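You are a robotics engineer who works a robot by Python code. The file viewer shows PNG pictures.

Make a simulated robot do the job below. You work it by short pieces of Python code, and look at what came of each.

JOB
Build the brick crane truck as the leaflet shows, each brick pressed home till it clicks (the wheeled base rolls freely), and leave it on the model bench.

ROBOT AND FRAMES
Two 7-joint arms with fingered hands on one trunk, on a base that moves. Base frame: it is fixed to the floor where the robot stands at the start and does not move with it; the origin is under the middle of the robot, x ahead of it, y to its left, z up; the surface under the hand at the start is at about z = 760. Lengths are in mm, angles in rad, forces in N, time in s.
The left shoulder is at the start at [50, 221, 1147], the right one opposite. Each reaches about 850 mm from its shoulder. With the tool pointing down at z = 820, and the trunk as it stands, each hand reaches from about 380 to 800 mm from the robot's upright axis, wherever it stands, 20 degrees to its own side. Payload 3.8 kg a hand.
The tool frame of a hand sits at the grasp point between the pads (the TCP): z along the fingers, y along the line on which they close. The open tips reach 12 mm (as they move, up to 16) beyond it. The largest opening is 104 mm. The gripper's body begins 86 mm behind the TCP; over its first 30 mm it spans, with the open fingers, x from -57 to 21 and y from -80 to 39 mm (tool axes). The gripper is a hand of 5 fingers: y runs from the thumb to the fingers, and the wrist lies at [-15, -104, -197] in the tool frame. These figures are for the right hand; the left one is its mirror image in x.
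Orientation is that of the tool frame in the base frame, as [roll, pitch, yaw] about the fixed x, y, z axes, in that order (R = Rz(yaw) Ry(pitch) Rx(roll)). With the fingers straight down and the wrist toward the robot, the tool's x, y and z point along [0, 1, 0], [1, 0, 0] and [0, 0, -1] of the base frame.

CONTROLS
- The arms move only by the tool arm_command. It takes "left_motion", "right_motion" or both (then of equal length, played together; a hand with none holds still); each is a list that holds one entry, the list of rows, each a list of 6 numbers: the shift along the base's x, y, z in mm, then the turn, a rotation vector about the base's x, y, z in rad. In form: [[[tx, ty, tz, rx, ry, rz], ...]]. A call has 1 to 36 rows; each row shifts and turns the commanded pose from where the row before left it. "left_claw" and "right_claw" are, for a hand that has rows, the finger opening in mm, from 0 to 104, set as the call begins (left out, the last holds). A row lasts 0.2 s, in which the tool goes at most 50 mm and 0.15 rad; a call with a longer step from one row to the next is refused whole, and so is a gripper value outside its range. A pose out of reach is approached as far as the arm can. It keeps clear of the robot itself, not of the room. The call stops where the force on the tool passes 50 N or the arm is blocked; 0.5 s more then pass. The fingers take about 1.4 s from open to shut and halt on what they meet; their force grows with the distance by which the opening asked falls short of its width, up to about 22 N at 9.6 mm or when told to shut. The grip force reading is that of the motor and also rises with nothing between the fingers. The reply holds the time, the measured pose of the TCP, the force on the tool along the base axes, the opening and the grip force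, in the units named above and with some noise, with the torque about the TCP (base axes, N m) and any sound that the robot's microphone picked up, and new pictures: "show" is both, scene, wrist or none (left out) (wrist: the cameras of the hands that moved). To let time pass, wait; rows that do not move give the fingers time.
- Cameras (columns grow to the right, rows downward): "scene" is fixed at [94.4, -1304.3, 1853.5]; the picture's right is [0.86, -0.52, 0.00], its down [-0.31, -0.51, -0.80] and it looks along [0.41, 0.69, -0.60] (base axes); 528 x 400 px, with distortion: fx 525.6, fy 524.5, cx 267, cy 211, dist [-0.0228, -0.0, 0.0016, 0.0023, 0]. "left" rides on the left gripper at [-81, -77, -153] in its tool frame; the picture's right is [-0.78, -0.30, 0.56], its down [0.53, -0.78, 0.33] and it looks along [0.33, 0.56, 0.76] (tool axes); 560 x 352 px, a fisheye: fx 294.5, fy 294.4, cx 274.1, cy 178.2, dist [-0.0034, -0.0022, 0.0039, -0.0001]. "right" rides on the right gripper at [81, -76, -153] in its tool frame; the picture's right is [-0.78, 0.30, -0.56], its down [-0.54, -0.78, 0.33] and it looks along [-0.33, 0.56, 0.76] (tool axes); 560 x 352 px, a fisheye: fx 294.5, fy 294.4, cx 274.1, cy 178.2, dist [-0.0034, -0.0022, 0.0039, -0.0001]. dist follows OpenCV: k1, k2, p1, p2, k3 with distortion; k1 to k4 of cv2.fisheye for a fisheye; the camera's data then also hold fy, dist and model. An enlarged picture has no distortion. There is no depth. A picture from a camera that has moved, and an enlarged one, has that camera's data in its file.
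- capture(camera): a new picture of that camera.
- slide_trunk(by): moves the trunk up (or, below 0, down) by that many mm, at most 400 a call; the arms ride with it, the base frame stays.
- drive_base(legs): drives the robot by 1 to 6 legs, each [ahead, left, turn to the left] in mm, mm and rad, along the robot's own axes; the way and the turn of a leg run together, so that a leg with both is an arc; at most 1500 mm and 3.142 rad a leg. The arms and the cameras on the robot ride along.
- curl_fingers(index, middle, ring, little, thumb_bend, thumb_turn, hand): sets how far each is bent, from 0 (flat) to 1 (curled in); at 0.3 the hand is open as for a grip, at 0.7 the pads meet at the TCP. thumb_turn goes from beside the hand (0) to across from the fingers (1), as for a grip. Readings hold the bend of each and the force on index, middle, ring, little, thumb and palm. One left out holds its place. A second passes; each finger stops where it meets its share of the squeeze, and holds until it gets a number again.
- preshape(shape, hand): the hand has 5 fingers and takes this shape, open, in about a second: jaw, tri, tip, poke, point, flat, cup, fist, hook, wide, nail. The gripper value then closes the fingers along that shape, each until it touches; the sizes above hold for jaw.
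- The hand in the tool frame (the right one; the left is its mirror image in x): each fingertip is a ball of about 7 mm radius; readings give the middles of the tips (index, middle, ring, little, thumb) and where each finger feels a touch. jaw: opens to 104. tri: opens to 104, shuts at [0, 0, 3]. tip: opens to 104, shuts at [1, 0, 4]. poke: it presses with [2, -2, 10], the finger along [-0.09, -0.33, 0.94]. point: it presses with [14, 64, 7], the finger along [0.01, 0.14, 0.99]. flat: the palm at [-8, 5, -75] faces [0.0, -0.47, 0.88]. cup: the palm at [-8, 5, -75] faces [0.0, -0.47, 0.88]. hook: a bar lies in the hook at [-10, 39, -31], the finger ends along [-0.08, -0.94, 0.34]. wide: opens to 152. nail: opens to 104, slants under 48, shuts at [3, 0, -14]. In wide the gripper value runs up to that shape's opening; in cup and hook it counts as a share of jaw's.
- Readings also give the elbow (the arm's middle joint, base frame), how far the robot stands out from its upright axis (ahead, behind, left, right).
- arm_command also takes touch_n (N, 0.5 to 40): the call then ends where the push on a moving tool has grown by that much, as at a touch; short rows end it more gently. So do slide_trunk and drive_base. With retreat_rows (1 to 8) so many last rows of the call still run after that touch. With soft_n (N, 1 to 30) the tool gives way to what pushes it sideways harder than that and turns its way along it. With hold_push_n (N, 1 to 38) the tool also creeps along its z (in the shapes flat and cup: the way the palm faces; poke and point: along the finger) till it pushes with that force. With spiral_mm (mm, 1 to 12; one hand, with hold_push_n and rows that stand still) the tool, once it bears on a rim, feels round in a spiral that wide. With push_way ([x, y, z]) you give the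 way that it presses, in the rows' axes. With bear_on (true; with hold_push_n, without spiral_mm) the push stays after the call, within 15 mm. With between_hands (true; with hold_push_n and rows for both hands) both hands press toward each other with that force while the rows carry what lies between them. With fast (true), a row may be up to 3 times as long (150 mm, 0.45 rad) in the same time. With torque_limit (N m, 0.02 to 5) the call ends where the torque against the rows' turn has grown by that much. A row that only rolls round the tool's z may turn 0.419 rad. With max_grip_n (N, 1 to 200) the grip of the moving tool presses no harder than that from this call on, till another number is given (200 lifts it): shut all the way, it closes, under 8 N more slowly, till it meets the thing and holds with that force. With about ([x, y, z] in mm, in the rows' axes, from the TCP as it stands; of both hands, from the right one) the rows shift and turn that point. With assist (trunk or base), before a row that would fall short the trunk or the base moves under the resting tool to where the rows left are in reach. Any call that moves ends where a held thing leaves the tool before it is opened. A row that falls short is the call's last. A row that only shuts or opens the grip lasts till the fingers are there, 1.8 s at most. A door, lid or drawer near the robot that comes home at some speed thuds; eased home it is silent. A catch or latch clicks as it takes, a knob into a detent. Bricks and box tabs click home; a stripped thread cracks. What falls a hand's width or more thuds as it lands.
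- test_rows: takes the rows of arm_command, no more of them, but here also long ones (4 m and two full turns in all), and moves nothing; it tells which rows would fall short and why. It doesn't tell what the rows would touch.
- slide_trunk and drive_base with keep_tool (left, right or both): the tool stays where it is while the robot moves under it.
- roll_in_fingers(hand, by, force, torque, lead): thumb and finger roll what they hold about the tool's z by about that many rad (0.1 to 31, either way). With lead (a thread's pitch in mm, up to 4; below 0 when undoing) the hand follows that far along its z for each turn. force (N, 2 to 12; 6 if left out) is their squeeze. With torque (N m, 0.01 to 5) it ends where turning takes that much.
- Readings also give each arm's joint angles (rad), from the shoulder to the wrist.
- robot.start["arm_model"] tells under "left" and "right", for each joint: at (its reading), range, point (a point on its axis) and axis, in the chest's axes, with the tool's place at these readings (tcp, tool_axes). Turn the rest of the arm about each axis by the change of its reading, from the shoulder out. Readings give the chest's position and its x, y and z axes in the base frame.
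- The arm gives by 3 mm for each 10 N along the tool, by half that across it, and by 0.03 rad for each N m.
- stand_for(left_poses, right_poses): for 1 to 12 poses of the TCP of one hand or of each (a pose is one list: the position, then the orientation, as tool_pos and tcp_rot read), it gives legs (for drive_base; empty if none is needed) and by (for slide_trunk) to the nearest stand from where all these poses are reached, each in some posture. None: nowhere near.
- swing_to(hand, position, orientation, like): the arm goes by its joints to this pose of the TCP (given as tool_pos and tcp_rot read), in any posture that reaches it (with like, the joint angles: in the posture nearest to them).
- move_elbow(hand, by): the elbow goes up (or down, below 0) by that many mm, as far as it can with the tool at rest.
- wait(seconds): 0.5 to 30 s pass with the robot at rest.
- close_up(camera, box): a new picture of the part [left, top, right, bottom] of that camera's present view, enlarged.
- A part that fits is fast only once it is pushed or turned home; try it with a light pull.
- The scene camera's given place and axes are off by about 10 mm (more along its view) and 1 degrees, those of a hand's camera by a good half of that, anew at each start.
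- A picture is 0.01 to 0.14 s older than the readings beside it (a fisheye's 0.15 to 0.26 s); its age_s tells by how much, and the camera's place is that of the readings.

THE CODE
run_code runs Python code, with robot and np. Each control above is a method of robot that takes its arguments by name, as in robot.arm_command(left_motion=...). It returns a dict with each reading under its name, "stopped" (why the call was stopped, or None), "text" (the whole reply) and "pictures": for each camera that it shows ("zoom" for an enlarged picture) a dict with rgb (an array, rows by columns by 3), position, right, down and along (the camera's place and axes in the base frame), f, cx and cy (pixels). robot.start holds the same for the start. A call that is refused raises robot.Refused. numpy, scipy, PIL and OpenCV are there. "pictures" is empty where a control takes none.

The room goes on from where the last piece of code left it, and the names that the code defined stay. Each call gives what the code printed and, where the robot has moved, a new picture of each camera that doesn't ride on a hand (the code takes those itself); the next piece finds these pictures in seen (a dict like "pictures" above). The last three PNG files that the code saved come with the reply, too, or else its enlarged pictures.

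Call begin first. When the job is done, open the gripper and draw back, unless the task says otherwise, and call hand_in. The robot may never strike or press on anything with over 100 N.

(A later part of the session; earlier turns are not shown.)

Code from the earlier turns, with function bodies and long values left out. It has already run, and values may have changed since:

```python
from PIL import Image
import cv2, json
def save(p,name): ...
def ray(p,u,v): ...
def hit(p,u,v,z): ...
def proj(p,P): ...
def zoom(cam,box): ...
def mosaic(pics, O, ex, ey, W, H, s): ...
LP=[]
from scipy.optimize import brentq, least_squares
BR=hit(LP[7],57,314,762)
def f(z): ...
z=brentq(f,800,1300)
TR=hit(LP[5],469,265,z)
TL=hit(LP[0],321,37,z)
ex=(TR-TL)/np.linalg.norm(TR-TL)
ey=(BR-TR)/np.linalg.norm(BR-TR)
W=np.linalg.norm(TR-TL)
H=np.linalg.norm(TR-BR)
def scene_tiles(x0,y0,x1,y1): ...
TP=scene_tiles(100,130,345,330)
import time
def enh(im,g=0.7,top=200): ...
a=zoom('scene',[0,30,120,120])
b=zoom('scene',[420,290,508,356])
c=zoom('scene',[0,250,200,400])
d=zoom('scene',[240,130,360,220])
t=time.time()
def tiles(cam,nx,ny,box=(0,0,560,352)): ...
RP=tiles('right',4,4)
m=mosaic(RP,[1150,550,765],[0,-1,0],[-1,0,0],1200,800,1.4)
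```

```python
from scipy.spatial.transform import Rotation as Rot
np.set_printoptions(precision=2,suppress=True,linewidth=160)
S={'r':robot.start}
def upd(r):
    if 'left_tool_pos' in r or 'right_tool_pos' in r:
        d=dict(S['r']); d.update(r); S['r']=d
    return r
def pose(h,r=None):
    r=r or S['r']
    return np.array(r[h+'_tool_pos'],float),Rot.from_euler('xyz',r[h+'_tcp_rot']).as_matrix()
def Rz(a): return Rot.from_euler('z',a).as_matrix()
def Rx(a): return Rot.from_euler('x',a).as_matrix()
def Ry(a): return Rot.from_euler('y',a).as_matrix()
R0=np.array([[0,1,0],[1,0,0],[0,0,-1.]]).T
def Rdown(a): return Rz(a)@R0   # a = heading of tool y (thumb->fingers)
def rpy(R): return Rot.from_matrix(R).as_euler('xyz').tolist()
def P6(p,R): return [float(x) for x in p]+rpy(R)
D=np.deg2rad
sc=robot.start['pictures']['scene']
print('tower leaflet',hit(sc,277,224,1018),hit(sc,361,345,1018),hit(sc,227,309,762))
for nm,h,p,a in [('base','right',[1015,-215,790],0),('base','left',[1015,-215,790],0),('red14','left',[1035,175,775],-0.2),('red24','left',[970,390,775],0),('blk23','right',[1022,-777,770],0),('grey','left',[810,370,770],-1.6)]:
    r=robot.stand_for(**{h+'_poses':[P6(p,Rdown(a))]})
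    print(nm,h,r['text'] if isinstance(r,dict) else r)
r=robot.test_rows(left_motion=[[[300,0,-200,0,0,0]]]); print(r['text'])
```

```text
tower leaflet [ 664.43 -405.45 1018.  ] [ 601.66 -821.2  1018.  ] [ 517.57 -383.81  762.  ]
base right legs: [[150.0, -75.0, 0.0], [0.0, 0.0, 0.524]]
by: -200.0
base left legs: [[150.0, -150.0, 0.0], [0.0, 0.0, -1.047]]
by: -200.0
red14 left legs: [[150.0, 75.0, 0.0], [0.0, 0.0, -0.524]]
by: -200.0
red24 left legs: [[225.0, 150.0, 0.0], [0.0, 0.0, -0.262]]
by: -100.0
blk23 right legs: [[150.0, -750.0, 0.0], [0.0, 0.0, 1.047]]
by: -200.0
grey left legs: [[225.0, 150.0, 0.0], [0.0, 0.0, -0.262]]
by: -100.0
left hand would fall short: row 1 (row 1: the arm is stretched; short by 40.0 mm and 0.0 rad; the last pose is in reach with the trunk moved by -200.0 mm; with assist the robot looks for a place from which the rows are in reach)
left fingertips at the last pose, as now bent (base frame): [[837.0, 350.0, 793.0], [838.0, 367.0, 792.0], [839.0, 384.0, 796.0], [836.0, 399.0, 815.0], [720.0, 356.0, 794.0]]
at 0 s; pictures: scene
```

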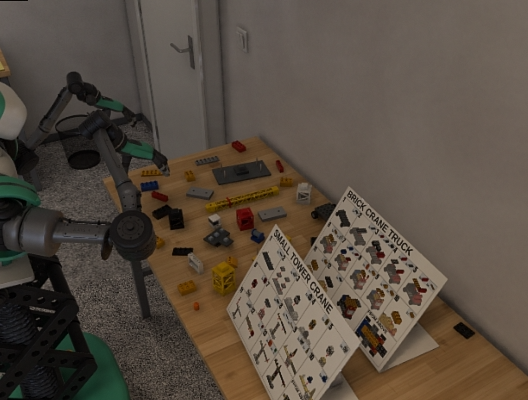

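```python
def brief(r,h):
    p,R=pose(h,r)
    s=f"[{h}] t={r.get('clock')} p={p} rpy={np.round(r[h+'_tcp_rot'],3).tolist()} F={r[h+'_wrist_force']} open={r[h+'_opening']} grip={r[h+'_grip_force']}"
    if r.get('stopped'): s+=' STOP:'+str(r['stopped'])
    for k in r:
        if 'sound' in k or 'hear' in k: s+=f' {k}:{r[k]}'
    return s
def cmd(h,rows,claw=None,**kw):
    a={h+'_motion':[[[float(x) for x in row] for row in rows]]}
    if claw is not None: a[h+'_claw']=float(claw)
    return upd(robot.arm_command(**a,**kw))
def mkrows(h,p=None,R=None,step=40,rstep=0.12):
    p0,R0_=pose(h)
    dp=np.zeros(3) if p is None else np.array(p,float)-p0
    rv=np.zeros(3) if R is None else Rot.from_matrix(R@R0_.T).as_rotvec()
    n=int(max(1,np.ceil(np.linalg.norm(dp)/step),np.ceil(np.linalg.norm(rv)/rstep)))
    return [list(dp/n)+list(rv/n)]*n
class Halt(Exception): pass
def move(h,p=None,R=None,claw=None,step=40,rstep=0.12,check=True,quiet=False,**kw):
    rows=mkrows(h,p,R,step,rstep)
    if check and len(rows)<=36:
        t=robot.test_rows(**{h+'_motion':[[[float(x) for x in row] for row in rows]]})['text']
        if 'would fall short' in t: raise Halt(t)
    for i in range(0,len(rows),36):
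        r=cmd(h,rows[i:i+36],claw,**kw)
        if r['stopped']:
            print(brief(r,h))
            if 'touch_n' not in kw: raise Halt(r['stopped'])
            return r
    if not quiet: print(brief(r,h))
    return r
print(robot.test_rows(left_motion=[[[50,0,-100,0,0,0]]])['text'])
r=move('left',[530,320,850],Rdown(0))
print(r['text'])
c=robot.capture(camera='left')['pictures']['left']
Image.fromarray(enh(cv2.resize(c['rgb'],None,fx=2,fy=2,interpolation=cv2.INTER_CUBIC))).save('a.png')
```

```text
every row is in reach
left fingertips at the last pose, as now bent (base frame): [[587.0, 350.0, 893.0], [588.0, 367.0, 892.0], [589.0, 384.0, 896.0], [586.0, 399.0, 915.0], [470.0, 356.0, 894.0]]
[left] t=1.4 p=[531.7 319.  849.6] rpy=[-3.142, -0.002, 1.572] F=[0.8, -0.4, -0.4] open=103.6 grip=0.0
clock: 1.4
left_tool_pos: [531.7, 319.0, 849.6]
left_tcp_rot: [-3.142, -0.002, 1.572]
left_wrist_force: [0.8, -0.4, -0.4]
left_moment: [0.01, 0.0, 0.0]
left_opening: 103.6
left_grip_force: 0.0
left_shape: jaw
left_bend: [0.3, 0.3, 0.3, 0.3, 0.3, 0.97]
left_finger forces: [0.0, 0.1, 0.1, 0.0, 0.1, 0.1]
left_fingertips: [[-5.6, 58.1, 3.0], [10.7, 59.7, 4.4], [28.3, 59.4, 0.4], [42.5, 57.0, -18.0], [1.2, -59.1, 2.3]]
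left_joint angles: [0.351, 0.602, -0.017, 1.913, 0.538, -1.417, 0.208]
left_elbow: [129.7, 387.7, 915.0]
right_tool_pos: [425.5, -67.9, 1063.6]
right_tcp_rot: [3.14, 0.0, 1.569]
right_wrist_force: [-0.2, -0.5, 0.9]
right_moment: [0.01, 0.02, 0.0]
right_opening: 103.7
right_grip_force: 0.0
right_shape: jaw
right_bend: [0.3, 0.3, 0.3, 0.3, 0.3, 0.97]
right_finger forces: [0.0, 0.0, 0.0, 0.0, 0.0, 0.1]
right_fingertips: [[6.2, 57.7, 3.2], [-10.3, 58.8, 3.6], [-28.1, 59.4, -0.8], [-42.7, 57.3, -19.1], [-0.4, -59.3, 2.4]]
right_joint angles: [1.538, 0.66, -1.025, 2.244, -2.093, 1.916, -1.829]
right_elbow: [296.8, -378.6, 1117.5]
left joints allow a turn about the tool's z of: [3.142, -3.491]
trunk travel left (down, up): [-225.0, 231.0]
robot x, y, heading: [-0.6, 1.4, 0.002]
stands out: [608.0, 316.0, 457.0, 444.0]
chest position: [10.8, 0.6, 1152.4]
chest axes: [[0.99, 0.0, -0.1408], [0.0, 1.0, 0.0], [0.1408, 0.0, 0.99]]
at 1 s; pictures: scene, a.png
```

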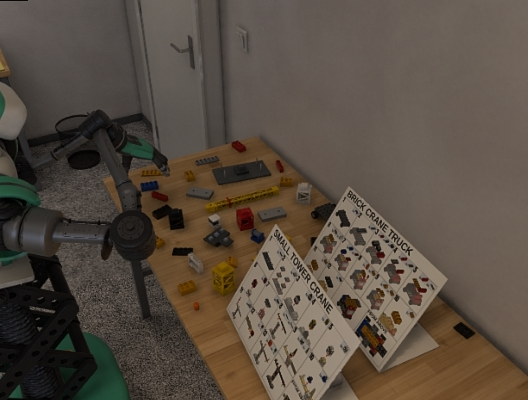

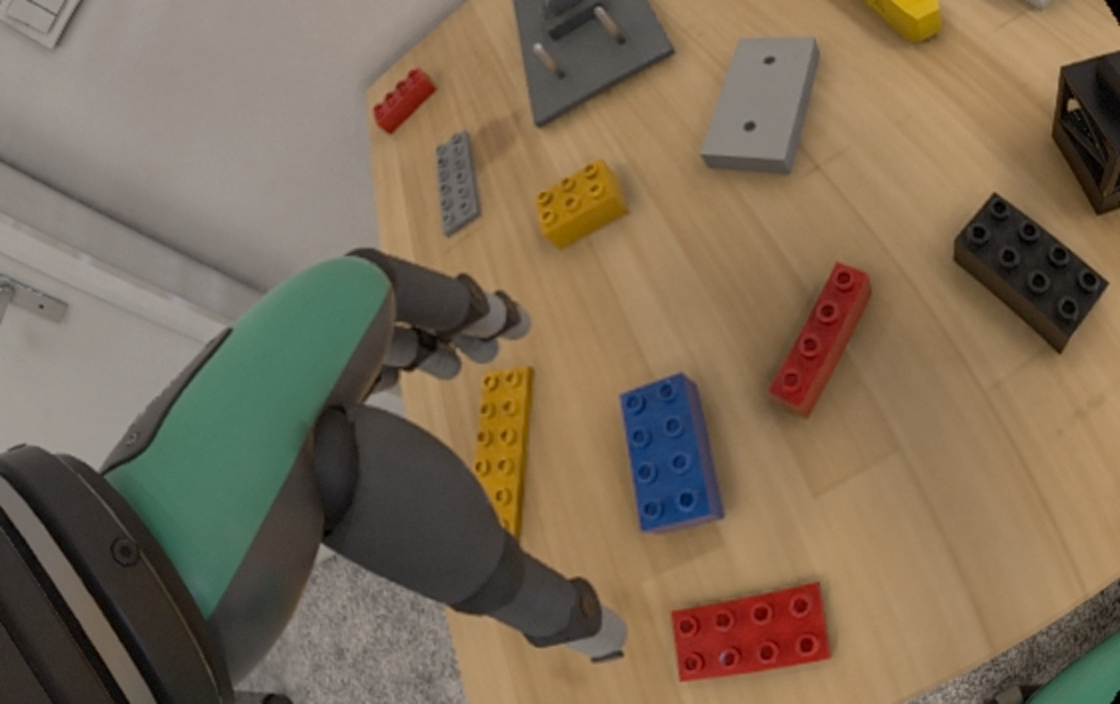

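```python
def zoom_at(cam,u,v,w=94):
    W_,H_=(528,400) if cam=='scene' else (560,352)
    h=w*H_/W_ if cam=='scene' else w
    h=min(h,H_)
    l=min(max(u-w/2,0),W_-w); t=min(max(v-h/2,0),H_-h)
    r=robot.close_up(camera=cam,box=[float(l),float(t),float(l+w),float(t+h)])
    return r
r=zoom_at('left',335,226); print(r['text']); print(r.keys())
z1=r['pictures']['zoom']; print({k:v for k,v in z1.items() if k!='rgb'},z1['rgb'].shape)
z2=zoom_at('left',375,305)['pictures']['zoom']; print({k:v for k,v in z2.items() if k!='rgb'},z2['rgb'].shape)
z3=zoom_at('left',510,135)['pictures']['zoom']; print({k:v for k,v in z3.items() if k!='rgb'},z3['rgb'].shape)
print({k:v for k,v in c.items() if k!='rgb'})
Image.fromarray(enh(np.hstack([z1['rgb'],z2['rgb'],z3['rgb']]))).save('a.png')
```

```text
5.41 times; it has an f, cx and cy of its own
dict_keys(['stopped', 'text', '5.41 times; it has an f, cx and cy of its own', 'pictures'])
{'position': array([ 455.3,  239. , 1001.6]), 'right': array([-0.3 , -0.78, -0.56]), 'down': array([-0.78,  0.54, -0.33]), 'along': array([ 0.56,  0.33, -0.76]), 'f': 1592.7, 'cx': -75.6, 'cy': -1.6, 'age_s': 0.197} (560, 560, 3)
{'position': array([ 455.3,  239. , 1001.6]), 'right': array([-0.3 , -0.78, -0.56]), 'down': array([-0.78,  0.54, -0.33]), 'along': array([ 0.56,  0.33, -0.76]), 'f': 1198.3, 'cx': -215.4, 'cy': -337.0, 'age_s': 0.197} (560, 560, 3)
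{'position': array([ 455.3,  239. , 1001.6]), 'right': array([-0.3 , -0.78, -0.56]), 'down': array([-0.78,  0.54, -0.33]), 'along': array([ 0.56,  0.33, -0.76]), 'f': 728.8, 'cx': -545.6, 'cy': 449.1, 'age_s': 0.197} (560, 560, 3)
{'position': array([ 455.3,  239. , 1001.6]), 'right': array([-0.3 , -0.78, -0.56]), 'down': array([-0.78,  0.54, -0.33]), 'along': array([ 0.56,  0.33, -0.76]), 'f': 294.5, 'cx': 274.1, 'cy': 178.2, 'fy': 294.4, 'dist': array([-0., -0.,  0., -0.]), 'model': 'fisheye', 'age_s': 0.197}
at 1 s; pictures: a.png
```

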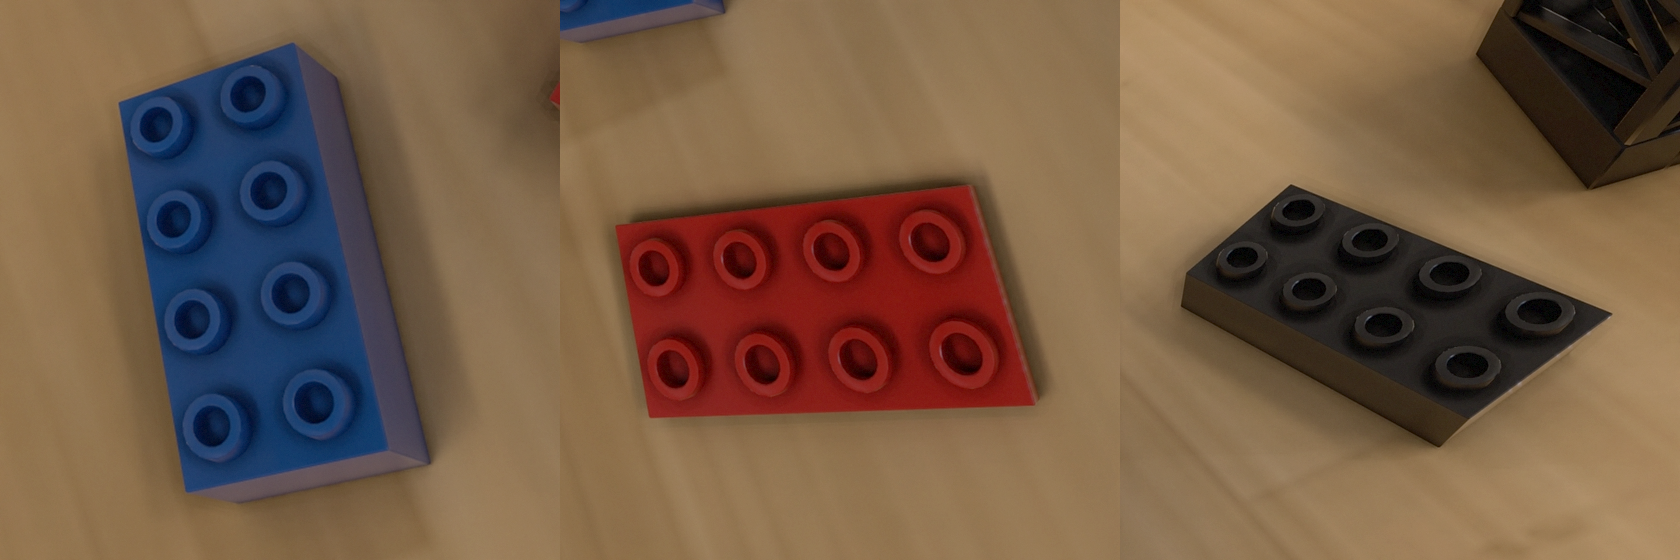

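```python
src=r'''
import numpy as np, cv2
from scipy.spatial.transform import Rotation as Rot
from scipy.optimize import least_squares
from scipy.ndimage import map_coordinates
from PIL import Image
DIM=dict(p=16.0,gap=0.1,rs=4.8,ri=2.9,hs=3.6,pl=6.4)
def T_(p=(0,0,0),R=None):
    T=np.eye(4); T[:3,3]=p
    if R is not None: T[:3,:3]=R
    return T
def Txyz(x,y,z,a): return T_((x,y,z),Rot.from_euler('z',a).as_matrix())
def Tv(v): return T_(v[:3],Rot.from_rotvec(v[3:6]).as_matrix())
def ap(T,P): return np.asarray(P,float)@T[:3,:3].T+T[:3,3]
def inv(T):
    o=np.eye(4); o[:3,:3]=T[:3,:3].T; o[:3,3]=-T[:3,:3].T@T[:3,3]; return o
def seg(a,b,d=2.0,m=1.0):
    a=np.array(a,float);b=np.array(b,float);L=np.linalg.norm(b-a);t=(b-a)/L
    return a,b,t
def line(a,b,n):
    a=np.array(a,float);b=np.array(b,float);s=(np.arange(n)+0.5)/n
    return a+s[:,None]*(b-a),np.tile((b-a)/np.linalg.norm(b-a),(n,1))
def circ(c,r,n):
    a=(np.arange(n)+0.5)/n*2*np.pi
    return np.array(c,float)+r*np.stack([np.cos(a),np.sin(a),0*a],1),np.stack([-np.sin(a),np.cos(a),0*a],1)
def brick(nx,ny,h,kind='brick',dim=None,bottom=True):
    """origin: middle of the underside; h in plates. returns dict(P,Tn,K,boxes,cyls)"""
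    d=dim or DIM; p=d['p']; H=h*d['pl']; a=nx*p/2-d['gap']; b=ny*p/2-d['gap']
    E=[];K=[]
    def add(e,k): E.append(e);K.append(np.full(len(e[0]),k))
    boxes=[];cyls=[]
    st=[((i-(nx-1)/2)*p,(j-(ny-1)/2)*p) for i in range(nx) for j in range(ny)]
    if kind=='round':
        add(circ((0,0,H),a,28),0); add(circ((0,0,0),a,28),2); cyls.append((0,0,0,H,a))
    elif kind=='slope':   # studs on +x half, slope falls to -x
        st=[s for s in st if s[0]>0]; lo=d.get('lip',3.4)
        C=[(0,-b),(a,-b),(a,b),(0,b)]
        for i in range(4): add(line(C[i]+(H,),C[(i+1)%4]+(H,),8 if i%2==0 else 16),0)
        for s in (-b,b):
            add(line((0,s,H),(-a,s,lo),10),0); add(line((a,s,0),(a,s,H),8),1); add(line((-a,s,0),(a,s,0),16),2)
        add(line((-a,-b,lo),(-a,b,lo),16),0)
        for s in (-a,a): add(line((s,-b,0),(s,b,0),16),2)
        boxes.append((np.array([0,-b,0]),np.array([a,b,H])))
        for k in range(8): boxes.append((np.array([-a*(k+1)/8,-b,0]),np.array([0,b,H-(H-lo)*(k+1)/8])))
    else:
        C=[(-a,-b),(a,-b),(a,b),(-a,b)]
        for i in range(4):
            n=8*(nx if i%2==0 else ny)
            add(line(C[i]+(H,),C[(i+1)%4]+(H,),n),0)
            add(line(C[i]+(0,),C[i]+(H,),int(3*h)),1)
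            if bottom: add(line(C[i]+(0,),C[(i+1)%4]+(0,),n),2)
        boxes.append((np.array([-a,-b,0]),np.array([a,b,H])))
    for s in st:
        add(circ(s+(H+d['hs'],),d['rs'],12),3); add(circ(s+(H+d['hs'],),d['ri'],12),4)
        cyls.append(s+(H,H+d['hs'],d['rs']))
    return dict(P=np.vstack([e[0] for e in E]),Tn=np.vstack([e[1] for e in E]),K=np.concatenate(K),boxes=boxes,cyls=cyls,H=H)
def occluded(m,P,o,eps=0.25):
    """P,o in the model's frame"""
    d=o-P; L=np.linalg.norm(d,axis=1); d=d/L[:,None]; occ=np.zeros(len(P),bool)
    dd=np.where(np.abs(d)<1e-9,1e-9,d)
    for lo,hi in m['boxes']:
        t1=(lo+0.05-P)/dd; t2=(hi-0.05-P)/dd
        tn=np.minimum(t1,t2).max(1); tf=np.maximum(t1,t2).min(1)
        occ|=(tf>np.maximum(tn,0)+eps)&(tn<L)
    if m['cyls']:
        C=np.array(m['cyls']); ox=P[:,0,None]-C[:,0]; oy=P[:,1,None]-C[:,1]
        A=(d[:,0]**2+d[:,1]**2+1e-12)[:,None]; B=ox*d[:,0,None]+oy*d[:,1,None]; Cc=ox**2+oy**2-(C[:,4]-0.05)**2
        ds=B*B-A*Cc; sq=np.sqrt(ds.clip(0)); ta=(-B-sq)/A; tb=(-B+sq)/A
        z1=(C[:,2]-P[:,2,None])/dd[:,2,None]; z2=(C[:,3]-0.05-P[:,2,None])/dd[:,2,None]
        tn=np.maximum(ta,np.minimum(z1,z2)); tf=np.minimum(tb,np.maximum(z1,z2))
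        occ|=((ds>0)&(tf>np.maximum(tn,0)+eps)).any(1)
    return occ
def combine(lst):
    """[(model,T)] with T of quarter turns -> one model"""
    o=dict(P=[],Tn=[],K=[],boxes=[],cyls=[],I=[])
    for i,(m,T) in enumerate(lst):
        o['P'].append(ap(T,m['P'])); o['Tn'].append(m['Tn']@T[:3,:3].T); o['K'].append(m['K']); o['I'].append(np.full(len(m['K']),i))
        for lo,hi in m['boxes']:
            a=ap(T,lo);b=ap(T,hi); o['boxes'].append((np.minimum(a,b),np.maximum(a,b)))
        for c in m['cyls']:
            q=ap(T,[c[0],c[1],c[2]]); o['cyls'].append((q[0],q[1],q[2],q[2]+c[3]-c[2],c[4]))
    o['P']=np.vstack(o['P']);o['Tn']=np.vstack(o['Tn']);o['K']=np.concatenate(o['K']);o['I']=np.concatenate(o['I'])
    return o
CAL={'left':np.zeros(6),'right':np.zeros(6),'scene':np.zeros(6)}
def Tnom(p):
    R=np.array([p['right'],p['down'],p['along']],float).T; U,_,V=np.linalg.svd(R)
    return T_(p['position'],U@V)
def Tcam(p,cal=None): return Tnom(p)@Tv(CAL[p['cam']] if cal is None else cal)
def pj(p,Q): return np.stack([Q[...,0]/Q[...,2]*p['f']+p['cx'],Q[...,1]/Q[...,2]*p['f']+p['cy']],-1)
def tensor(p,sig):
    k=('J',round(sig,2))
    if k not in p:
        im=np.log(p['rgb'].astype(np.float32)+25); im=cv2.GaussianBlur(im,(0,0),sig)
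        gx=cv2.Scharr(im,cv2.CV_32F,1,0)/32*sig; gy=cv2.Scharr(im,cv2.CV_32F,0,1)/32*sig
        p[k]=np.dstack([(gx*gx).sum(2),(gx*gy).sum(2),(gy*gy).sum(2)])
    return p[k]
def gdir(J,uv,n):
    sh=uv.shape[:-1]; u=uv.reshape(-1,2).astype(np.float32); N=len(u); W=2000; pad=(-N)%W
    u=np.vstack([u,np.zeros((pad,2),np.float32)]).reshape(-1,W,2)
    j=cv2.remap(J,u[...,0],u[...,1],cv2.INTER_LINEAR,borderValue=0).reshape(-1,3)[:N].reshape(sh+(3,))
    nx=n[...,0];ny=n[...,1]
    gn=np.sqrt((nx*nx*j[...,0]+2*nx*ny*j[...,1]+ny*ny*j[...,2]).clip(0)); gt=np.sqrt((ny*ny*j[...,0]-2*nx*ny*j[...,1]+nx*nx*j[...,2]).clip(0))
    return gn,gt
def visible(p,m,T,others=(),Tc=None,kinds=None):
    Tc=Tcam(p) if Tc is None else Tc
    o=Tc[:3,3]; v=~occluded(m,m['P'],ap(inv(T),o))
    Pw=ap(T,m['P'])
    for m2,T2 in others:
        v&=~occluded(m2,ap(inv(T2),Pw),ap(inv(T2),o))
    Q=ap(inv(Tc),Pw); uv=pj(p,Q); h,w=p['rgb'].shape[:2]
    v&=(Q[:,2]>20)&(uv[:,0]>4)&(uv[:,0]<w-5)&(uv[:,1]>4)&(uv[:,1]<h-5)
    if 'mask' in p:
        ui=np.round(uv).astype(int); v&=~p['mask'][ui[:,1].clip(0,h-1),ui[:,0].clip(0,w-1)]
    if kinds is not None: v&=np.isin(m['K'],kinds)
    if 'use' in m: v&=m['use']
    return np.where(v)[0]
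def uvn(p,m,Tcm,idx):
    Q=ap(Tcm,m['P'][idx]); uv=pj(p,Q); t=pj(p,Q+0.05*m['Tn'][idx]@Tcm[:3,:3].T)-uv
    t/=np.linalg.norm(t,axis=1)[:,None]+1e-12
    return uv,np.stack([-t[:,1],t[:,0]],1),p['f']/Q[:,2]
def score(p,m,Tcm,idx,sig,shifts=None):
    uv,n,s=uvn(p,m,Tcm,idx); gn,gt=gdir(tensor(p,sig),uv,n)
    g=(gn-gt); return np.sum(g/(gn+0.03))
def coarse(ps,m,T,rng=8,arng=0.1,others=(),st=0.8,ast=0.025):
    """brute search in the model's own x,y,yaw"""
    g=np.arange(-rng,rng+1e-6,st); X,Y=np.meshgrid(g,g); Sf=np.stack([X.ravel(),Y.ravel(),0*X.ravel()],1)
    best=(-1e9,T); idxs=[visible(p,m,T,others) for p in ps]
    idxs=[i[::max(1,len(i)//350)] for i in idxs]
    for a in np.arange(-round(arng/ast),round(arng/ast)+1)*ast:
        Ta=T@Txyz(0,0,0,a); tot=0; N=0
        for p,idx in zip(ps,idxs):
            if len(idx)<5: continue
            Tcm=inv(Tcam(p))@Ta; uv,n,s=uvn(p,m,Tcm,idx); Q=ap(Tcm,m['P'][idx])[None]+(Sf@Tcm[:3,:3].T)[:,None]
            sig=max(1.0,round(np.median(s)*0.35*2)/2)
            gn,gt=gdir(tensor(p,sig),pj(p,Q),n[None]); tot=tot+((gn-gt)/(gn+0.03)).sum(1); N+=len(idx)
        k=np.argmax(tot)
        if tot[k]/N>best[0]: best=(tot[k]/N,Ta@T_(Sf[k]))
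    return best[1],best[0]
def match(p,m,T,idx,rmm,Tc=None,gmin=0.012):
    Tcm=inv(Tcam(p) if Tc is None else Tc)@T; uv,n,s=uvn(p,m,Tcm,idx)
    r=max(2.0,rmm*np.median(s)); t=np.arange(-np.ceil(r),np.ceil(r)+0.01,0.5)
    gn,gt=gdir(tensor(p,1.0),uv[:,None]+t[None,:,None]*n[:,None],n[:,None])
    pk=np.zeros_like(gn,bool); pk[:,1:-1]=(gn[:,1:-1]>=gn[:,:-2])&(gn[:,1:-1]>gn[:,2:])
    sc=np.where(pk&(gn>gmin)&(gt<0.6*gn),np.sqrt(gn)*np.exp(-0.5*(t/(0.7*r))**2),0)
    k=sc.argmax(1).clip(1,len(t)-2); i=np.arange(len(k)); ok=sc.max(1)>0
    k0=(k-2).clip(0);k2=(k+2).clip(0,len(t)-1)
    a,b,c=gn[i,k0],gn[i,k],gn[i,k2]; off=(0.5*(a-c)/(a-2*b+c-1e-9)).clip(-0.5,0.5)
    q=uv+(t[k]+off)[:,None]*n; w=np.sqrt(b/(b+0.03))
    return dict(idx=idx[ok],q=q[ok],n=n[ok],w=w[ok],s=s[ok],nvis=len(idx))
def resid(p,P,Tcm,c): return ((pj(p,ap(Tcm,P[c['idx']]))-c['q'])*c['n']).sum(1)
def fit(ps,m,T,dof=(0,1,5),others=(),rs=(1.2,0.8,0.5,0.5),prior=None,kinds=None):
    """refine T (perturbed in its own frame) ; prior: sigmas (6) about the first T"""
    T0=T.copy(); dof=list(dof); x=np.zeros(len(dof)); Ti=[inv(Tcam(p)) for p in ps]
    sc=np.array([1,1,1,.02,.02,.02])[dof]
    def mk(x):
        v=np.zeros(6); v[dof]=x*sc; return T0@Tv(v)
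    for r in rs:
        T=mk(x); cs=[]
        for p in ps:
            idx=visible(p,m,T,others,kinds=kinds); cs.append(match(p,m,T,idx,r) if len(idx)>3 else None)
        def f(x):
            T=mk(x); o=[resid(p,m['P'],t@T,c)*c['w'] for p,t,c in zip(ps,Ti,cs) if c]
            o=np.concatenate(o); k=0.7; o=np.sign(o)*k*np.sqrt(np.log1p((o/k)**2))
            if prior is not None: o=np.concatenate([o,x*sc/np.array(prior)[dof]])
            return o
        s=least_squares(f,x,diff_step=None); x=s.x
    T=mk(x); e=np.concatenate([resid(p,m['P'],t@T,c) for p,t,c in zip(ps,Ti,cs) if c])
    sd=np.sqrt(np.diag(np.linalg.pinv(s.jac.T@s.jac)))*sc
    return T,dict(n=len(e),nvis=sum(c['nvis'] for c in cs if c),inl=int((abs(e)<1).sum()),med=round(float(np.median(abs(e))),2),sd=np.round(sd,3).tolist())
def overlay(p,lst,sc=1,g=0.65,others=()):
    im=(255*(p['rgb']/210).clip(0,1)**g).astype(np.uint8); im=cv2.resize(im,None,fx=sc,fy=sc,interpolation=cv2.INTER_CUBIC) if sc!=1 else im.copy()
    cols=[(0,255,0),(255,0,255),(0,255,255),(255,255,255)]
    for k,(m,T) in enumerate(lst):
        idx=visible(p,m,T,[x for j,x in enumerate(lst) if j!=k]+list(others))
        uv=pj(p,ap(inv(Tcam(p))@T,m['P'][idx]))
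        for u in uv: cv2.circle(im,tuple(np.round(((u+0.5)*sc-0.5)*16).astype(int).tolist()),12,cols[k%4],-1,cv2.LINE_AA,4)
    return im
def grid(ims,nc=3,name='a.png'):
    h=max(i.shape[0] for i in ims);w=max(i.shape[1] for i in ims); nc=min(nc,len(ims)); nr=-(-len(ims)//nc)
    o=np.zeros((nr*h,nc*w,3),np.uint8)
    for k,i in enumerate(ims): o[k//nc*h:k//nc*h+i.shape[0],k%nc*w:k%nc*w+i.shape[1]]=i
    Image.fromarray(o).save(name)
def xyza(T):
    e=Rot.from_matrix(T[:3,:3]).as_euler('xyz',degrees=True)
    return '(%.2f %.2f %.2f | r%.2f p%.2f yaw %.2f)'%(*T[:3,3],*e)
'''
open('vis.py','w').write(src); exec(src)
for z in (z1,z2,z3): z['cam']='left'
def init2(p,a,b,z,z0):
    A=hit(p,*a,z);B=hit(p,*b,z); print('len',np.linalg.norm(B-A)); c=(A+B)/2
    return c,np.arctan2(*(B-A)[1::-1])
M24=brick(4,2,3);P24=brick(4,2,1)
out=[]
for z,m,a,b in [(z1,M24,(207,112),(266,413)),(z2,P24,(103,317),(386,297)),(z3,P24,(150,235),(384,341))]:
    cc,an=init2(z,a,b,760+m['H']+3.6,760)
    T,s=coarse([z],m,Txyz(cc[0],cc[1],760,an)); 
    T,i=fit([z],m,T,dof=range(6)); print(s,xyza(T),i); out.append((z,m,T))
grid([overlay(z,[(m,T)]) for z,m,T in out])
```

```text
len 46.59839653782108
0.6902755550158345 (545.38 304.49 755.62 | r0.08 p-0.04 yaw 165.95) {'n': 362, 'nvis': 363, 'inl': 245, 'med': 0.61, 'sd': [0.064, 0.063, 0.168, 0.002, 0.002, 0.001]}
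len 47.37157491383671
0.7040772252021836 (460.60 307.15 754.20 | r0.71 p1.04 yaw -104.70) {'n': 340, 'nvis': 345, 'inl': 258, 'med': 0.35, 'sd': [0.064, 0.027, 0.176, 0.004, 0.004, 0.001]}
len 50.437717979635806
0.4491851543971973 (525.03 128.76 768.30 | r-0.84 p0.86 yaw -167.54) {'n': 303, 'nvis': 345, 'inl': 197, 'med': 0.73, 'sd': [0.06, 0.159, 0.266, 0.004, 0.004, 0.002]}
at 1 s; pictures: a.png
```

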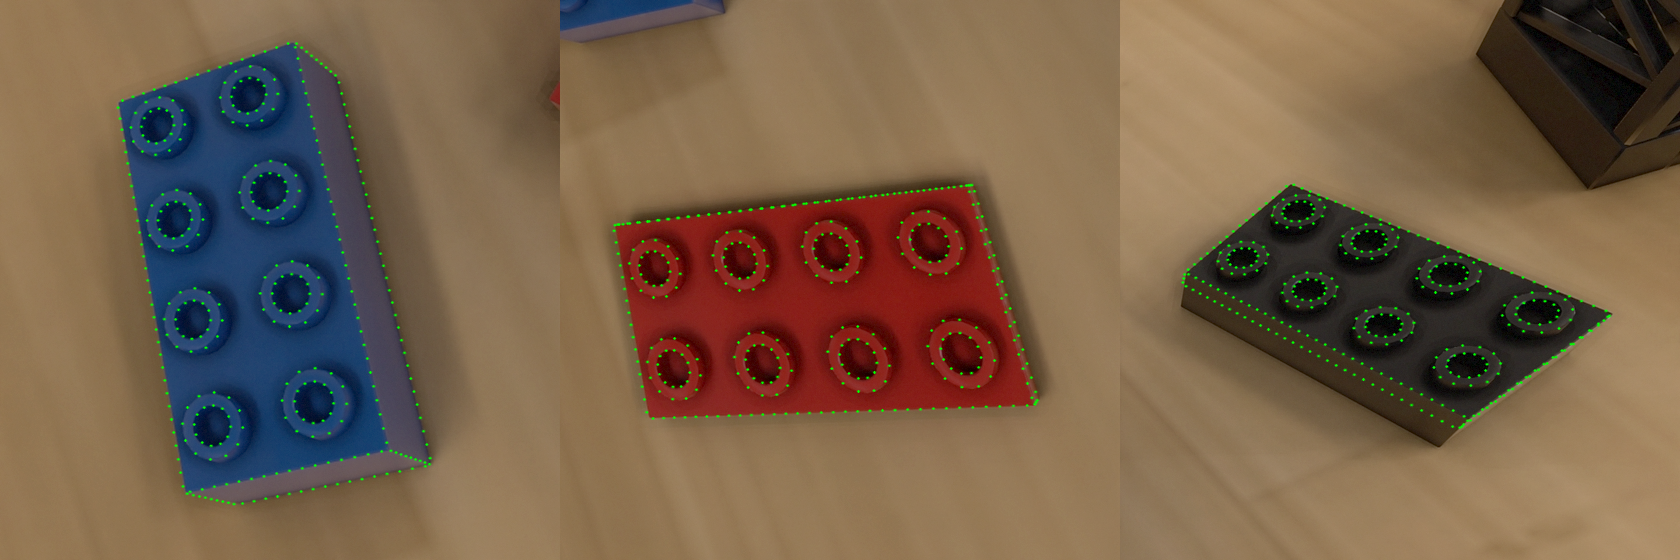

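```python
st=robot.start
r1=robot.capture(camera='left')['pictures']['left']; r2=robot.capture(camera='right')['pictures']['right']
MOUNT={}; FISH={'left':r1,'right':r2}
def Ttool(h,r=None):
    p,R=pose(h,r); return T_(p,R)
for h in FISH: MOUNT[h]=inv(Ttool(h))@Tnom(FISH[h]); print(MOUNT[h])
def fakepic(h,Tt=None):
    if h=='scene':
        T=Tnom(sc)@Tv(CAL['scene']); p={k:v for k,v in sc.items() if k!='rgb'}
    else:
        T=(Ttool(h) if Tt is None else Tt)@MOUNT[h]@Tv(CAL[h]); p={k:v for k,v in FISH[h].items() if k!='rgb'}
    p.update(position=T[:3,3],right=T[:3,0],down=T[:3,1],along=T[:3,2]); return p
def shot(cam,P,size=90):
    fp=fakepic(cam); u,v=proj(fp,np.array(P,float)); d=np.linalg.norm(np.array(P)-fp['position'])
    w=max(size/d*fp['f'],88 if cam=='scene' else 80)
    z=zoom_at(cam,u,v,min(w,340))['pictures']['zoom']; z['cam']=cam
    if cam!='scene': z['Tt']=Tnom(z)@inv(MOUNT[cam])
    return z
def rest(s=0.5): return upd(robot.wait(seconds=s))
CV=[]
tgt=np.array([520,300,775.])
views=[(0,0,0,75),(-35,0,0,70),(35,0,0,70),(70,0,0,70),(0,20,0,85),(0,-18,0,85),(0,0,20,90),(0,0,-20,90),(-70,0,0,75),(0,0,0,150)]
for a,tx,ty,dz in views:
    R=Rdown(D(a))@Rx(D(tx))@Ry(D(ty)); p=tgt-R@np.array([-20,5,dz])
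    try: move('left',p,R)
    except Halt as e: print('skip',a,tx,ty,str(e)[:150]); continue
    rest()
    CV.append([shot('left',[545,304,770],95),shot('left',[461,307,762],90)])
grid([enh(z['rgb'])[::2,::2] for v in CV for z in v],6)
```

```text
[[  -0.78    0.54    0.33  -79.6 ]
 [  -0.3    -0.78    0.56  -76.43]
 [   0.55    0.33    0.76 -152.19]
 [   0.      0.      0.      1.  ]]
[[  -0.78   -0.54   -0.33   82.06]
 [   0.3    -0.78    0.56  -76.3 ]
 [  -0.56    0.33    0.76 -152.92]
 [   0.      0.      0.      1.  ]]
[left] t=2.1 p=[514.7 321.1 848. ] rpy=[3.138, -0.002, 1.572] F=[0.2, 0.2, -1.3] open=103.6 grip=0.1
[left] t=4.2 p=[527.2 319.3 845.2] rpy=[-3.138, 0.003, 0.952] F=[0.1, 0.7, 1.3] open=103.6 grip=0.0
[left] t=7.2 p=[501.6 312.8 846.4] rpy=[-3.141, 0.006, 2.181] F=[-0.3, 0.4, 1.1] open=103.6 grip=0.0
[left] t=9.3 p=[501.6 302.9 844.3] rpy=[3.137, -0.004, 2.797] F=[1.0, 0.1, 0.4] open=103.6 grip=0.0
[left] t=12.4 p=[545.  320.2 856.5] rpy=[-2.784, 0.004, 1.569] F=[-0.3, -0.1, 0.0] open=103.6 grip=0.0
[left] t=14.6 p=[486.3 320.  855.1] rpy=[2.825, -0.004, 1.574] F=[0.0, -0.6, 0.8] open=103.6 grip=0.0
[left] t=16.3 p=[515.7 286.9 866.6] rpy=[-3.136, -0.35, 1.571] F=[0.1, -1.1, 0.7] open=103.6 grip=0.0
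[left] t=18.4 p=[513.3 349.7 854.2] rpy=[3.136, 0.352, 1.571] F=[-0.8, -0.9, -0.1] open=103.6 grip=0.1
[left] t=21.4 p=[538.5 310.7 849.4] rpy=[3.139, -0.004, 0.349] F=[0.4, -0.2, -0.4] open=103.6 grip=0.0
[left] t=24.6 p=[514.9 319.  923.2] rpy=[3.141, 0.005, 1.575] F=[0.7, 1.0, 0.4] open=103.6 grip=0.1
at 25 s; pictures: scene, a.png
```

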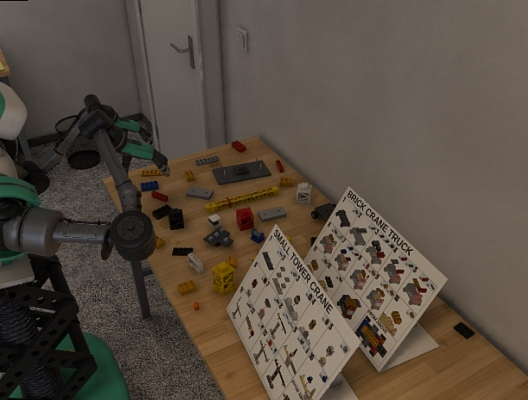

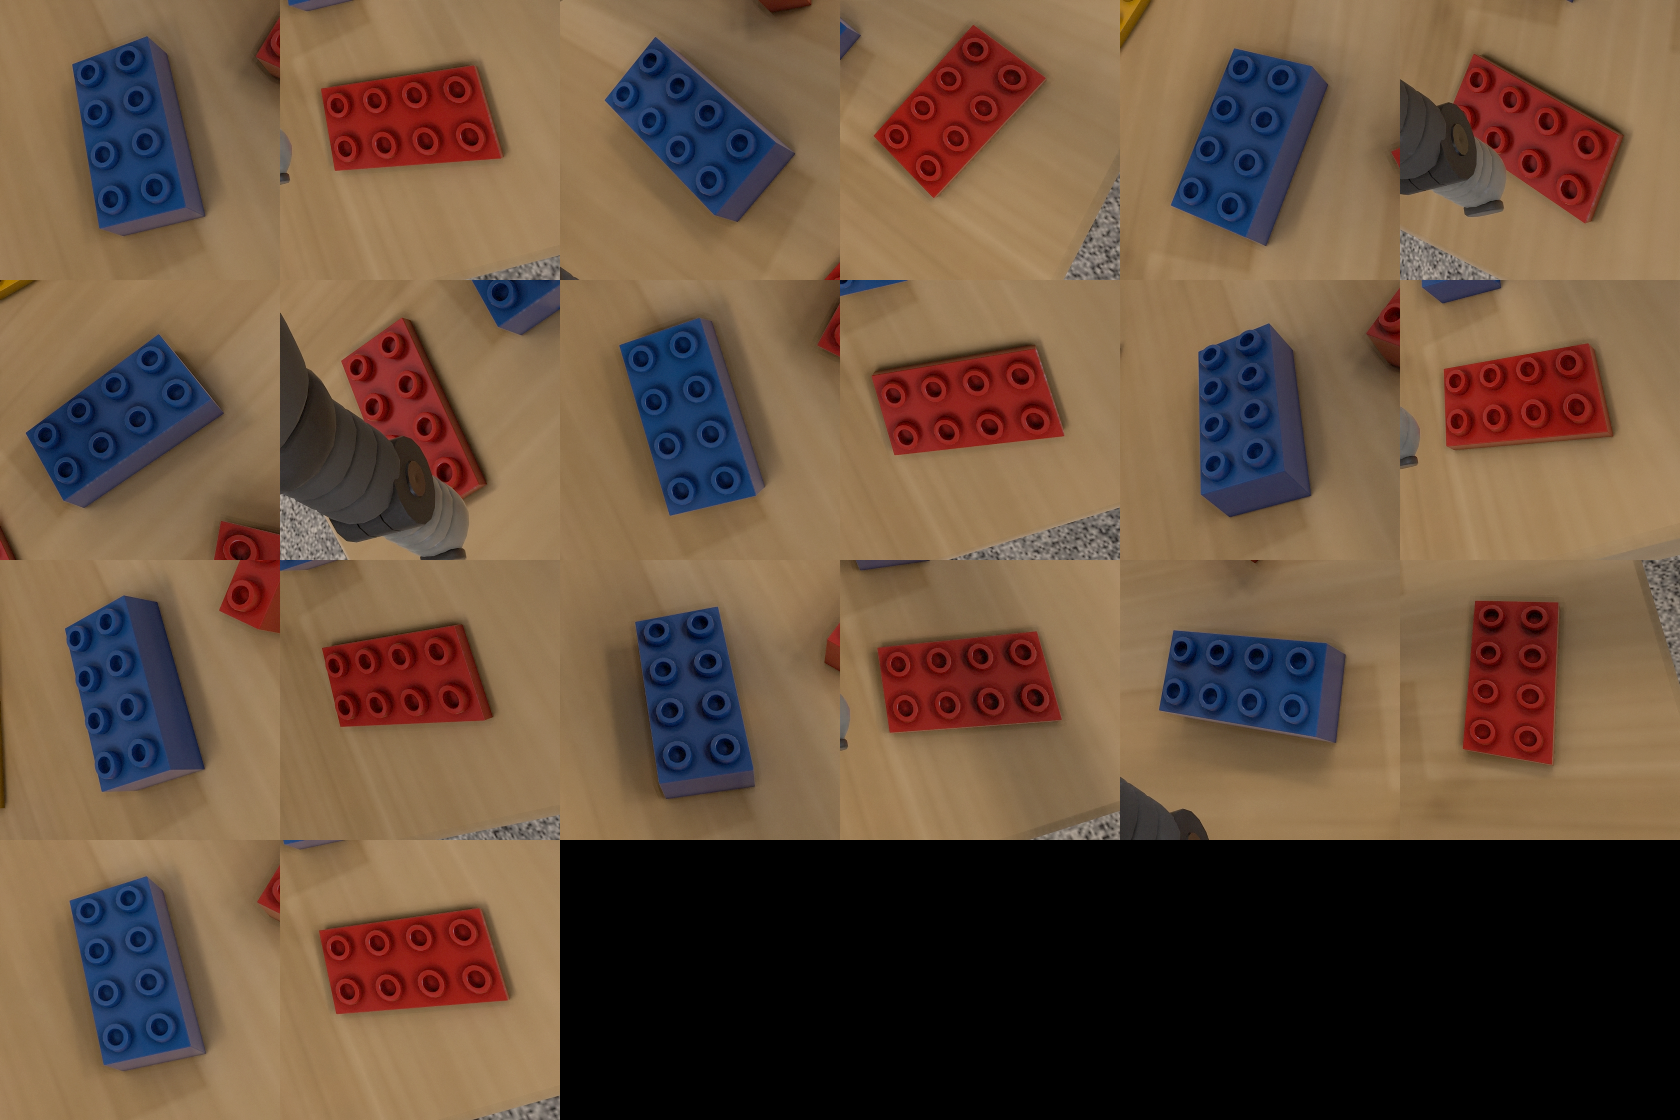

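```python
Tb,Tr=out[0][2],out[1][2]
def flat(T): return Txyz(T[0,3],T[1,3],T[2,3],np.arctan2(T[1,0],T[0,0]))
obs=[]
for k,v in enumerate(CV):
    for j,(m,T) in enumerate([(M24,Tb),(P24,Tr)]):
        T1,s=coarse([v[j]],m,flat(T),rng=10,arng=0.05)
        T1,i=fit([v[j]],m,T1,dof=range(6),rs=(1.5,1,0.7,0.5)); print(k,j,round(s,2),xyza(T1),i['inl'],i['nvis'],i['med'])
        if i['inl']>0.5*i['nvis']: obs.append((k,j,v[j],T1))
for i in range(5):
    r=rest(); c=robot.capture(camera='left')['pictures']['left']
    print(r['left_tool_pos'],r['left_tcp_rot'],c['position'],np.round(c['along'],4).tolist(),(inv(Ttool('left'))@Tnom(c))[:3,3])
```

```text
0 0 0.75 (544.61 304.28 756.39 | r0.03 p-0.34 yaw 166.05) 252 363 0.55
0 1 0.77 (459.99 306.98 754.90 | r-0.03 p1.44 yaw -104.59) 244 311 0.41
1 0 0.77 (547.97 302.09 755.86 | r-0.57 p0.19 yaw 166.22) 250 363 0.51
1 1 0.78 (463.04 303.76 754.71 | r-1.30 p0.22 yaw -104.45) 259 326 0.41
2 0 0.79 (543.05 306.85 754.65 | r0.28 p-0.09 yaw 166.04) 270 363 0.53
2 1 0.58 (457.49 308.21 756.20 | r-1.69 p-0.67 yaw -104.33) 213 345 0.57
3 0 0.77 (540.56 305.63 754.98 | r0.39 p0.09 yaw 166.05) 258 363 0.5
3 1 0.5 (456.03 306.98 756.49 | r1.60 p-0.43 yaw -104.41) 179 345 0.54
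4 0 0.81 (543.56 304.81 754.48 | r0.37 p0.18 yaw 166.08) 261 338 0.47
4 1 0.72 (458.68 306.58 754.93 | r1.61 p-0.02 yaw -104.55) 245 345 0.51
5 0 0.66 (545.22 304.29 758.04 | r-0.42 p-0.27 yaw 166.23) 246 360 0.5
5 1 0.72 (460.78 306.43 757.25 | r-1.06 p0.03 yaw -104.56) 280 345 0.51
6 0 0.71 (547.70 304.73 758.35 | r0.23 p0.11 yaw 165.97) 222 363 0.62
6 1 0.71 (462.90 307.74 757.06 | r0.38 p0.48 yaw -104.63) 265 345 0.46
7 0 0.72 (545.53 303.08 754.37 | r-0.61 p-0.00 yaw 166.08) 246 323 0.58
7 1 0.78 (460.89 304.87 753.63 | r2.50 p0.61 yaw -104.60) 253 327 0.47
8 0 0.75 (547.03 298.52 757.75 | r0.34 p0.20 yaw 166.00) 263 363 0.47
8 1 0.7 (461.97 300.28 756.70 | r-1.26 p-1.49 yaw -104.77) 262 345 0.46
9 0 0.78 (545.31 304.51 754.57 | r0.16 p-0.34 yaw 166.12) 268 363 0.44
9 1 0.77 (460.50 306.93 753.40 | r0.25 p1.13 yaw -104.57) 248 312 0.39
[514.5, 318.9, 923.3] [3.139, 0.002, 1.572] [ 437.4  239.1 1075.8] [0.5557, 0.3328, -0.7618] [ -80.01  -76.8  -152.54]
[514.5, 318.9, 923.3] [3.139, 0.002, 1.572] [ 437.4  239.1 1075.8] [0.5558, 0.3328, -0.7618] [ -80.01  -76.8  -152.54]
[514.5, 318.9, 923.3] [3.139, 0.002, 1.572] [ 437.4  239.1 1075.8] [0.5558, 0.3328, -0.7618] [ -80.01  -76.8  -152.54]
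[514.5, 318.9, 923.3] [3.139, 0.002, 1.572] [ 437.4  239.1 1075.8] [0.5558, 0.3328, -0.7619] [ -80.01  -76.8  -152.54]
[514.5, 318.9, 923.3] [3.139, 0.002, 1.572] [ 437.4  239.1 1075.8] [0.5558, 0.3328, -0.7619] [ -80.01  -76.8  -152.54]
at 28 s; pictures: scene
```

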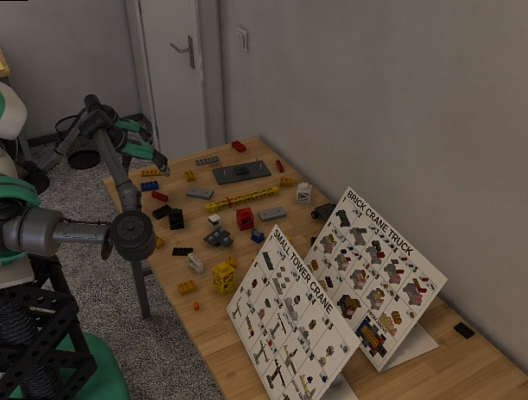

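```python
# 1) brick proportions from free per-view poses
def dims_fit(obs,specs,keys=('gap','rs','ri','hs','pl')):
    Ts=[o[3] for o in obs]
    for it in range(3):
        ms=[brick(*s) for s in specs]
        cs=[match(o[2],ms[o[1]],T,visible(o[2],ms[o[1]],T),0.6) for o,T in zip(obs,Ts)]
        def f(x):
            d=dict(DIM); d.update(zip(keys,x[:len(keys)])); mm=[brick(*s,dim=d) for s in specs]; e=[]
            for k,(o,T,c) in enumerate(zip(obs,Ts,cs)):
                v=x[len(keys)+6*k:len(keys)+6*k+6]*[1,1,1,.02,.02,.02]
                e.append(resid(o[2],mm[o[1]]['P'],inv(Tcam(o[2]))@T@Tv(v),c)*c['w'])
            e=np.concatenate(e); return np.sign(e)*0.7*np.sqrt(np.log1p((e/0.7)**2))
        s=least_squares(f,np.r_[[DIM[k] for k in keys],np.zeros(6*len(obs))],max_nfev=8)
        DIM.update(zip(keys,s.x[:len(keys)])); Ts=[T@Tv(s.x[len(keys)+6*k:len(keys)+6*k+6]*[1,1,1,.02,.02,.02]) for k,T in enumerate(Ts)]
        print({k:round(float(v),3) for k,v in DIM.items()},np.median(abs(s.fun)))
    return Ts
t=time.time()
Ts=dims_fit(obs[::1],[(4,2,3),(4,2,1)]); print(time.time()-t)
obs=[(o[0],o[1],o[2],T) for o,T in zip(obs,Ts)]
def handeye(obs,specs,cam,Tw,free_scale=True,cal0=None):
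    ms=[brick(*s) for s in specs]
    cs=[match(o[2],ms[o[1]],o[3],visible(o[2],ms[o[1]],o[3]),0.5) for o in obs]
    n=len(specs)
    def un(x):
        cal=x[:6]*[1,1,1,.005,.005,.005]
        return cal,[Txyz(x[8+3*j],x[9+3*j],x[6],x[10+3*j]) for j in range(n)],1+x[7]*0.01*free_scale
    def f(x,raw=False):
        cal,Tj,sc_=un(x); e=[]
        for o,c in zip(obs,cs): e.append(resid(o[2],ms[o[1]]['P']*sc_,inv(Tcam(o[2],cal))@Tj[o[1]],c)*(1 if raw else c['w']))
        return e if raw else np.concatenate(e)
    x0=np.r_[np.zeros(6),756,0,np.concatenate([[T[0,3],T[1,3],np.arctan2(T[1,0],T[0,0])] for T in Tw])]
    s=least_squares(f,x0,loss='soft_l1',f_scale=2); cal,Tj,sc_=un(s.x)
    print('cal',cal[:3],np.rad2deg(cal[3:]),'scale',sc_,[xyza(T) for T in Tj]); print('px',[round(float(np.median(abs(e))),1) for e in f(s.x,True)])
    for o in obs:
        T=Tcam(o[2],cal)@inv(Tcam(o[2]))@o[3]; c=Tcam(o[2],cal)[:3,3]; P=c+(T[:3,3]-c)*sc_; print(o[0],o[1],P-Tj[o[1]][:3,3],end=';')
    print()
    return cal,Tj,sc_
cal,Tj,sc_=handeye(obs,[(4,2,3),(4,2,1)],'left',[Tb,Tr])
```

```text
{'p': 16.0, 'gap': 0.306, 'rs': 4.626, 'ri': 2.923, 'hs': 4.188, 'pl': 6.336} 0.15882811349598747
{'p': 16.0, 'gap': 0.308, 'rs': 4.624, 'ri': 2.924, 'hs': 4.205, 'pl': 6.329} 0.1520494254448015
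{'p': 16.0, 'gap': 0.308, 'rs': 4.624, 'ri': 2.924, 'hs': 4.205, 'pl': 6.327} 0.15094512858058862
33.74009370803833
cal [ 2.57  3.11 -8.36] [1.22 0.02 1.25] scale 1.0084640703483438 ['(542.43 299.95 759.50 | r0.00 p0.00 yaw 164.53)', '(457.10 304.25 759.50 | r0.00 p0.00 yaw -106.12)']
px [2.6, 4.0, 1.0, 1.7, 1.6, 1.6, 2.8, 3.5, 2.1, 1.7, 2.1, 4.0, 8.1, 9.8, 0.6, 1.2, 1.9, 0.5, 0.7, 0.6]
0 0 [-1.25 -0.39  1.17];0 1 [-0.87  0.03 -0.26];1 0 [0.56 0.03 0.07];1 1 [ 0.79 -0.1  -1.34];2 0 [ 0.12  0.72 -0.21];2 1 [-0.08  0.8  -0.54];3 0 [ 0.84  0.26 -0.26];3 1 [ 0.71  0.57 -0.25];4 0 [-0.49 -0.04  0.67];4 1 [-0.52  0.13 -0.63];5 0 [-0.63  0.09  0.05];5 1 [-0.82 -0.18 -0.32];6 0 [ 2.12 -0.67  0.59];6 1 [ 2.06 -0.88  1.14];7 0 [-0.09  0.25  0.48];7 1 [ 0.39 -0.16 -2.07];8 0 [-0.08 -0.09  1.8 ];8 1 [ 0.04 -0.03  0.72];9 0 [ 0.11  0.21 -0.65];9 1 [ 0.43  0.6  -2.31];
at 28 s; pictures: none, as the robot has not moved
```

```python
cal,Tj,sc_=handeye(obs,[(4,2,3),(4,2,1)],'left',[Tb,Tr],free_scale=False)
obsL=obs; CAL['left']=cal
DIM.update(gap=0.25,rs=4.65,ri=2.92,hs=4.25,pl=6.37)
move('left',[500,380,960],Rdown(0))
CVR=[]
tgt=np.array([485,-50,775.])
for a,tx,ty,dz in [(0,0,0,110),(35,0,0,105),(-35,0,0,105),(-70,0,0,105),(0,20,0,120),(0,-18,0,120),(0,0,20,125),(0,0,-20,125),(70,0,0,110),(0,0,0,170)]:
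    R=Rdown(D(a))@Rx(D(tx))@Ry(D(ty)); p=tgt-R@np.array([25,15,dz])
    try: move('right',p,R)
    except Halt as e: print('skip',a,tx,ty,str(e)[:150]); continue
    rest()
    CVR.append([shot('right',[450,-10,770],85),shot('right',[503,-92,762],95)])
grid([enh(z['rgb'])[::2,::2] for v in CVR for z in v],6)
```

```text
cal [ 2.59  3.22 -6.15] [1.15 0.12 1.2 ] scale 1.0 ['(542.25 299.95 759.63 | r0.00 p0.00 yaw 164.56)', '(457.60 304.15 759.63 | r0.00 p0.00 yaw -106.09)']
px [2.7, 3.9, 0.9, 1.8, 1.6, 1.5, 2.8, 3.5, 2.1, 1.8, 2.3, 3.8, 8.3, 9.9, 0.6, 1.1, 1.9, 0.6, 0.4, 0.4]
0 0 [-1.27 -0.4   1.12];0 1 [-0.86  0.01 -0.18];1 0 [ 0.5   0.04 -0.03];1 1 [ 0.77 -0.09 -1.25];2 0 [ 0.09  0.69 -0.26];2 1 [-0.07  0.76 -0.55];3 0 [ 0.86  0.25 -0.3 ];3 1 [ 0.77  0.57 -0.36];4 0 [-0.52 -0.07  0.7 ];4 1 [-0.51  0.06 -0.46];5 0 [-0.71  0.05  0.08];5 1 [-0.87 -0.18 -0.18];6 0 [ 2.06 -0.76  0.67];6 1 [ 2.03 -1.01  1.31];7 0 [-0.16  0.22  0.58];7 1 [ 0.34 -0.14 -1.82];8 0 [-0.12 -0.08  1.75];8 1 [ 0.02 -0.02  0.84];9 0 [-0.04  0.07 -0.07];9 1 [ 0.32  0.46 -1.59];
[left] t=28.5 p=[499.1 379.6 958.7] rpy=[3.139, 0.004, 1.572] F=[-0.6, -0.3, -1.4] open=103.6 grip=0.1
[right] t=29.9 p=[474.5 -76.9 884.2] rpy=[-3.141, 0.0, 1.571] F=[0.2, 0.4, 0.2] open=103.7 grip=0.1
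[right] t=31.9 p=[486.7 -76.7 881.3] rpy=[3.138, -0.001, 2.187] F=[0.2, -0.6, -0.2] open=103.7 grip=0.1
[right] t=35.0 p=[456.5 -61.9 877.7] rpy=[-3.138, 0.004, 0.96] F=[-0.1, -0.2, -0.1] open=103.7 grip=0.0
[right] t=37.1 p=[456.5 -41.8 881.4] rpy=[3.141, -0.001, 0.347] F=[0.2, -0.8, 0.1] open=103.7 grip=0.0
[right] t=40.3 p=[511.2 -75.3 894. ] rpy=[-2.798, -0.008, 1.57] F=[-0.2, 0.8, 0.1] open=103.7 grip=0.0
[right] t=42.5 p=[434.2 -73.9 887.3] rpy=[2.826, 0.008, 1.569] F=[0.3, 0.0, -0.7] open=103.7 grip=0.0
[right] t=44.3 p=[ 470.7 -117.3  883. ] rpy=[-3.135, -0.354, 1.573] F=[-0.2, 0.8, -0.2] open=103.7 grip=0.1
[right] t=46.5 p=[468.6 -30.2 899.8] rpy=[3.136, 0.352, 1.572] F=[-0.9, -0.4, 0.9] open=103.7 grip=0.0
skip 70 0 0 right hand would fall short: row 10, 11 (row 10: joint 7 at its end (1 is at the shoulder); short by 6.0 mm and 0.105 rad; another posture of the arm 
[right] t=48.0 p=[470.2 -75.6 946.7] rpy=[3.139, -0.004, 1.576] F=[-0.3, -0.1, -0.6] open=103.7 grip=0.1
at 48 s; pictures: scene, a.png
```

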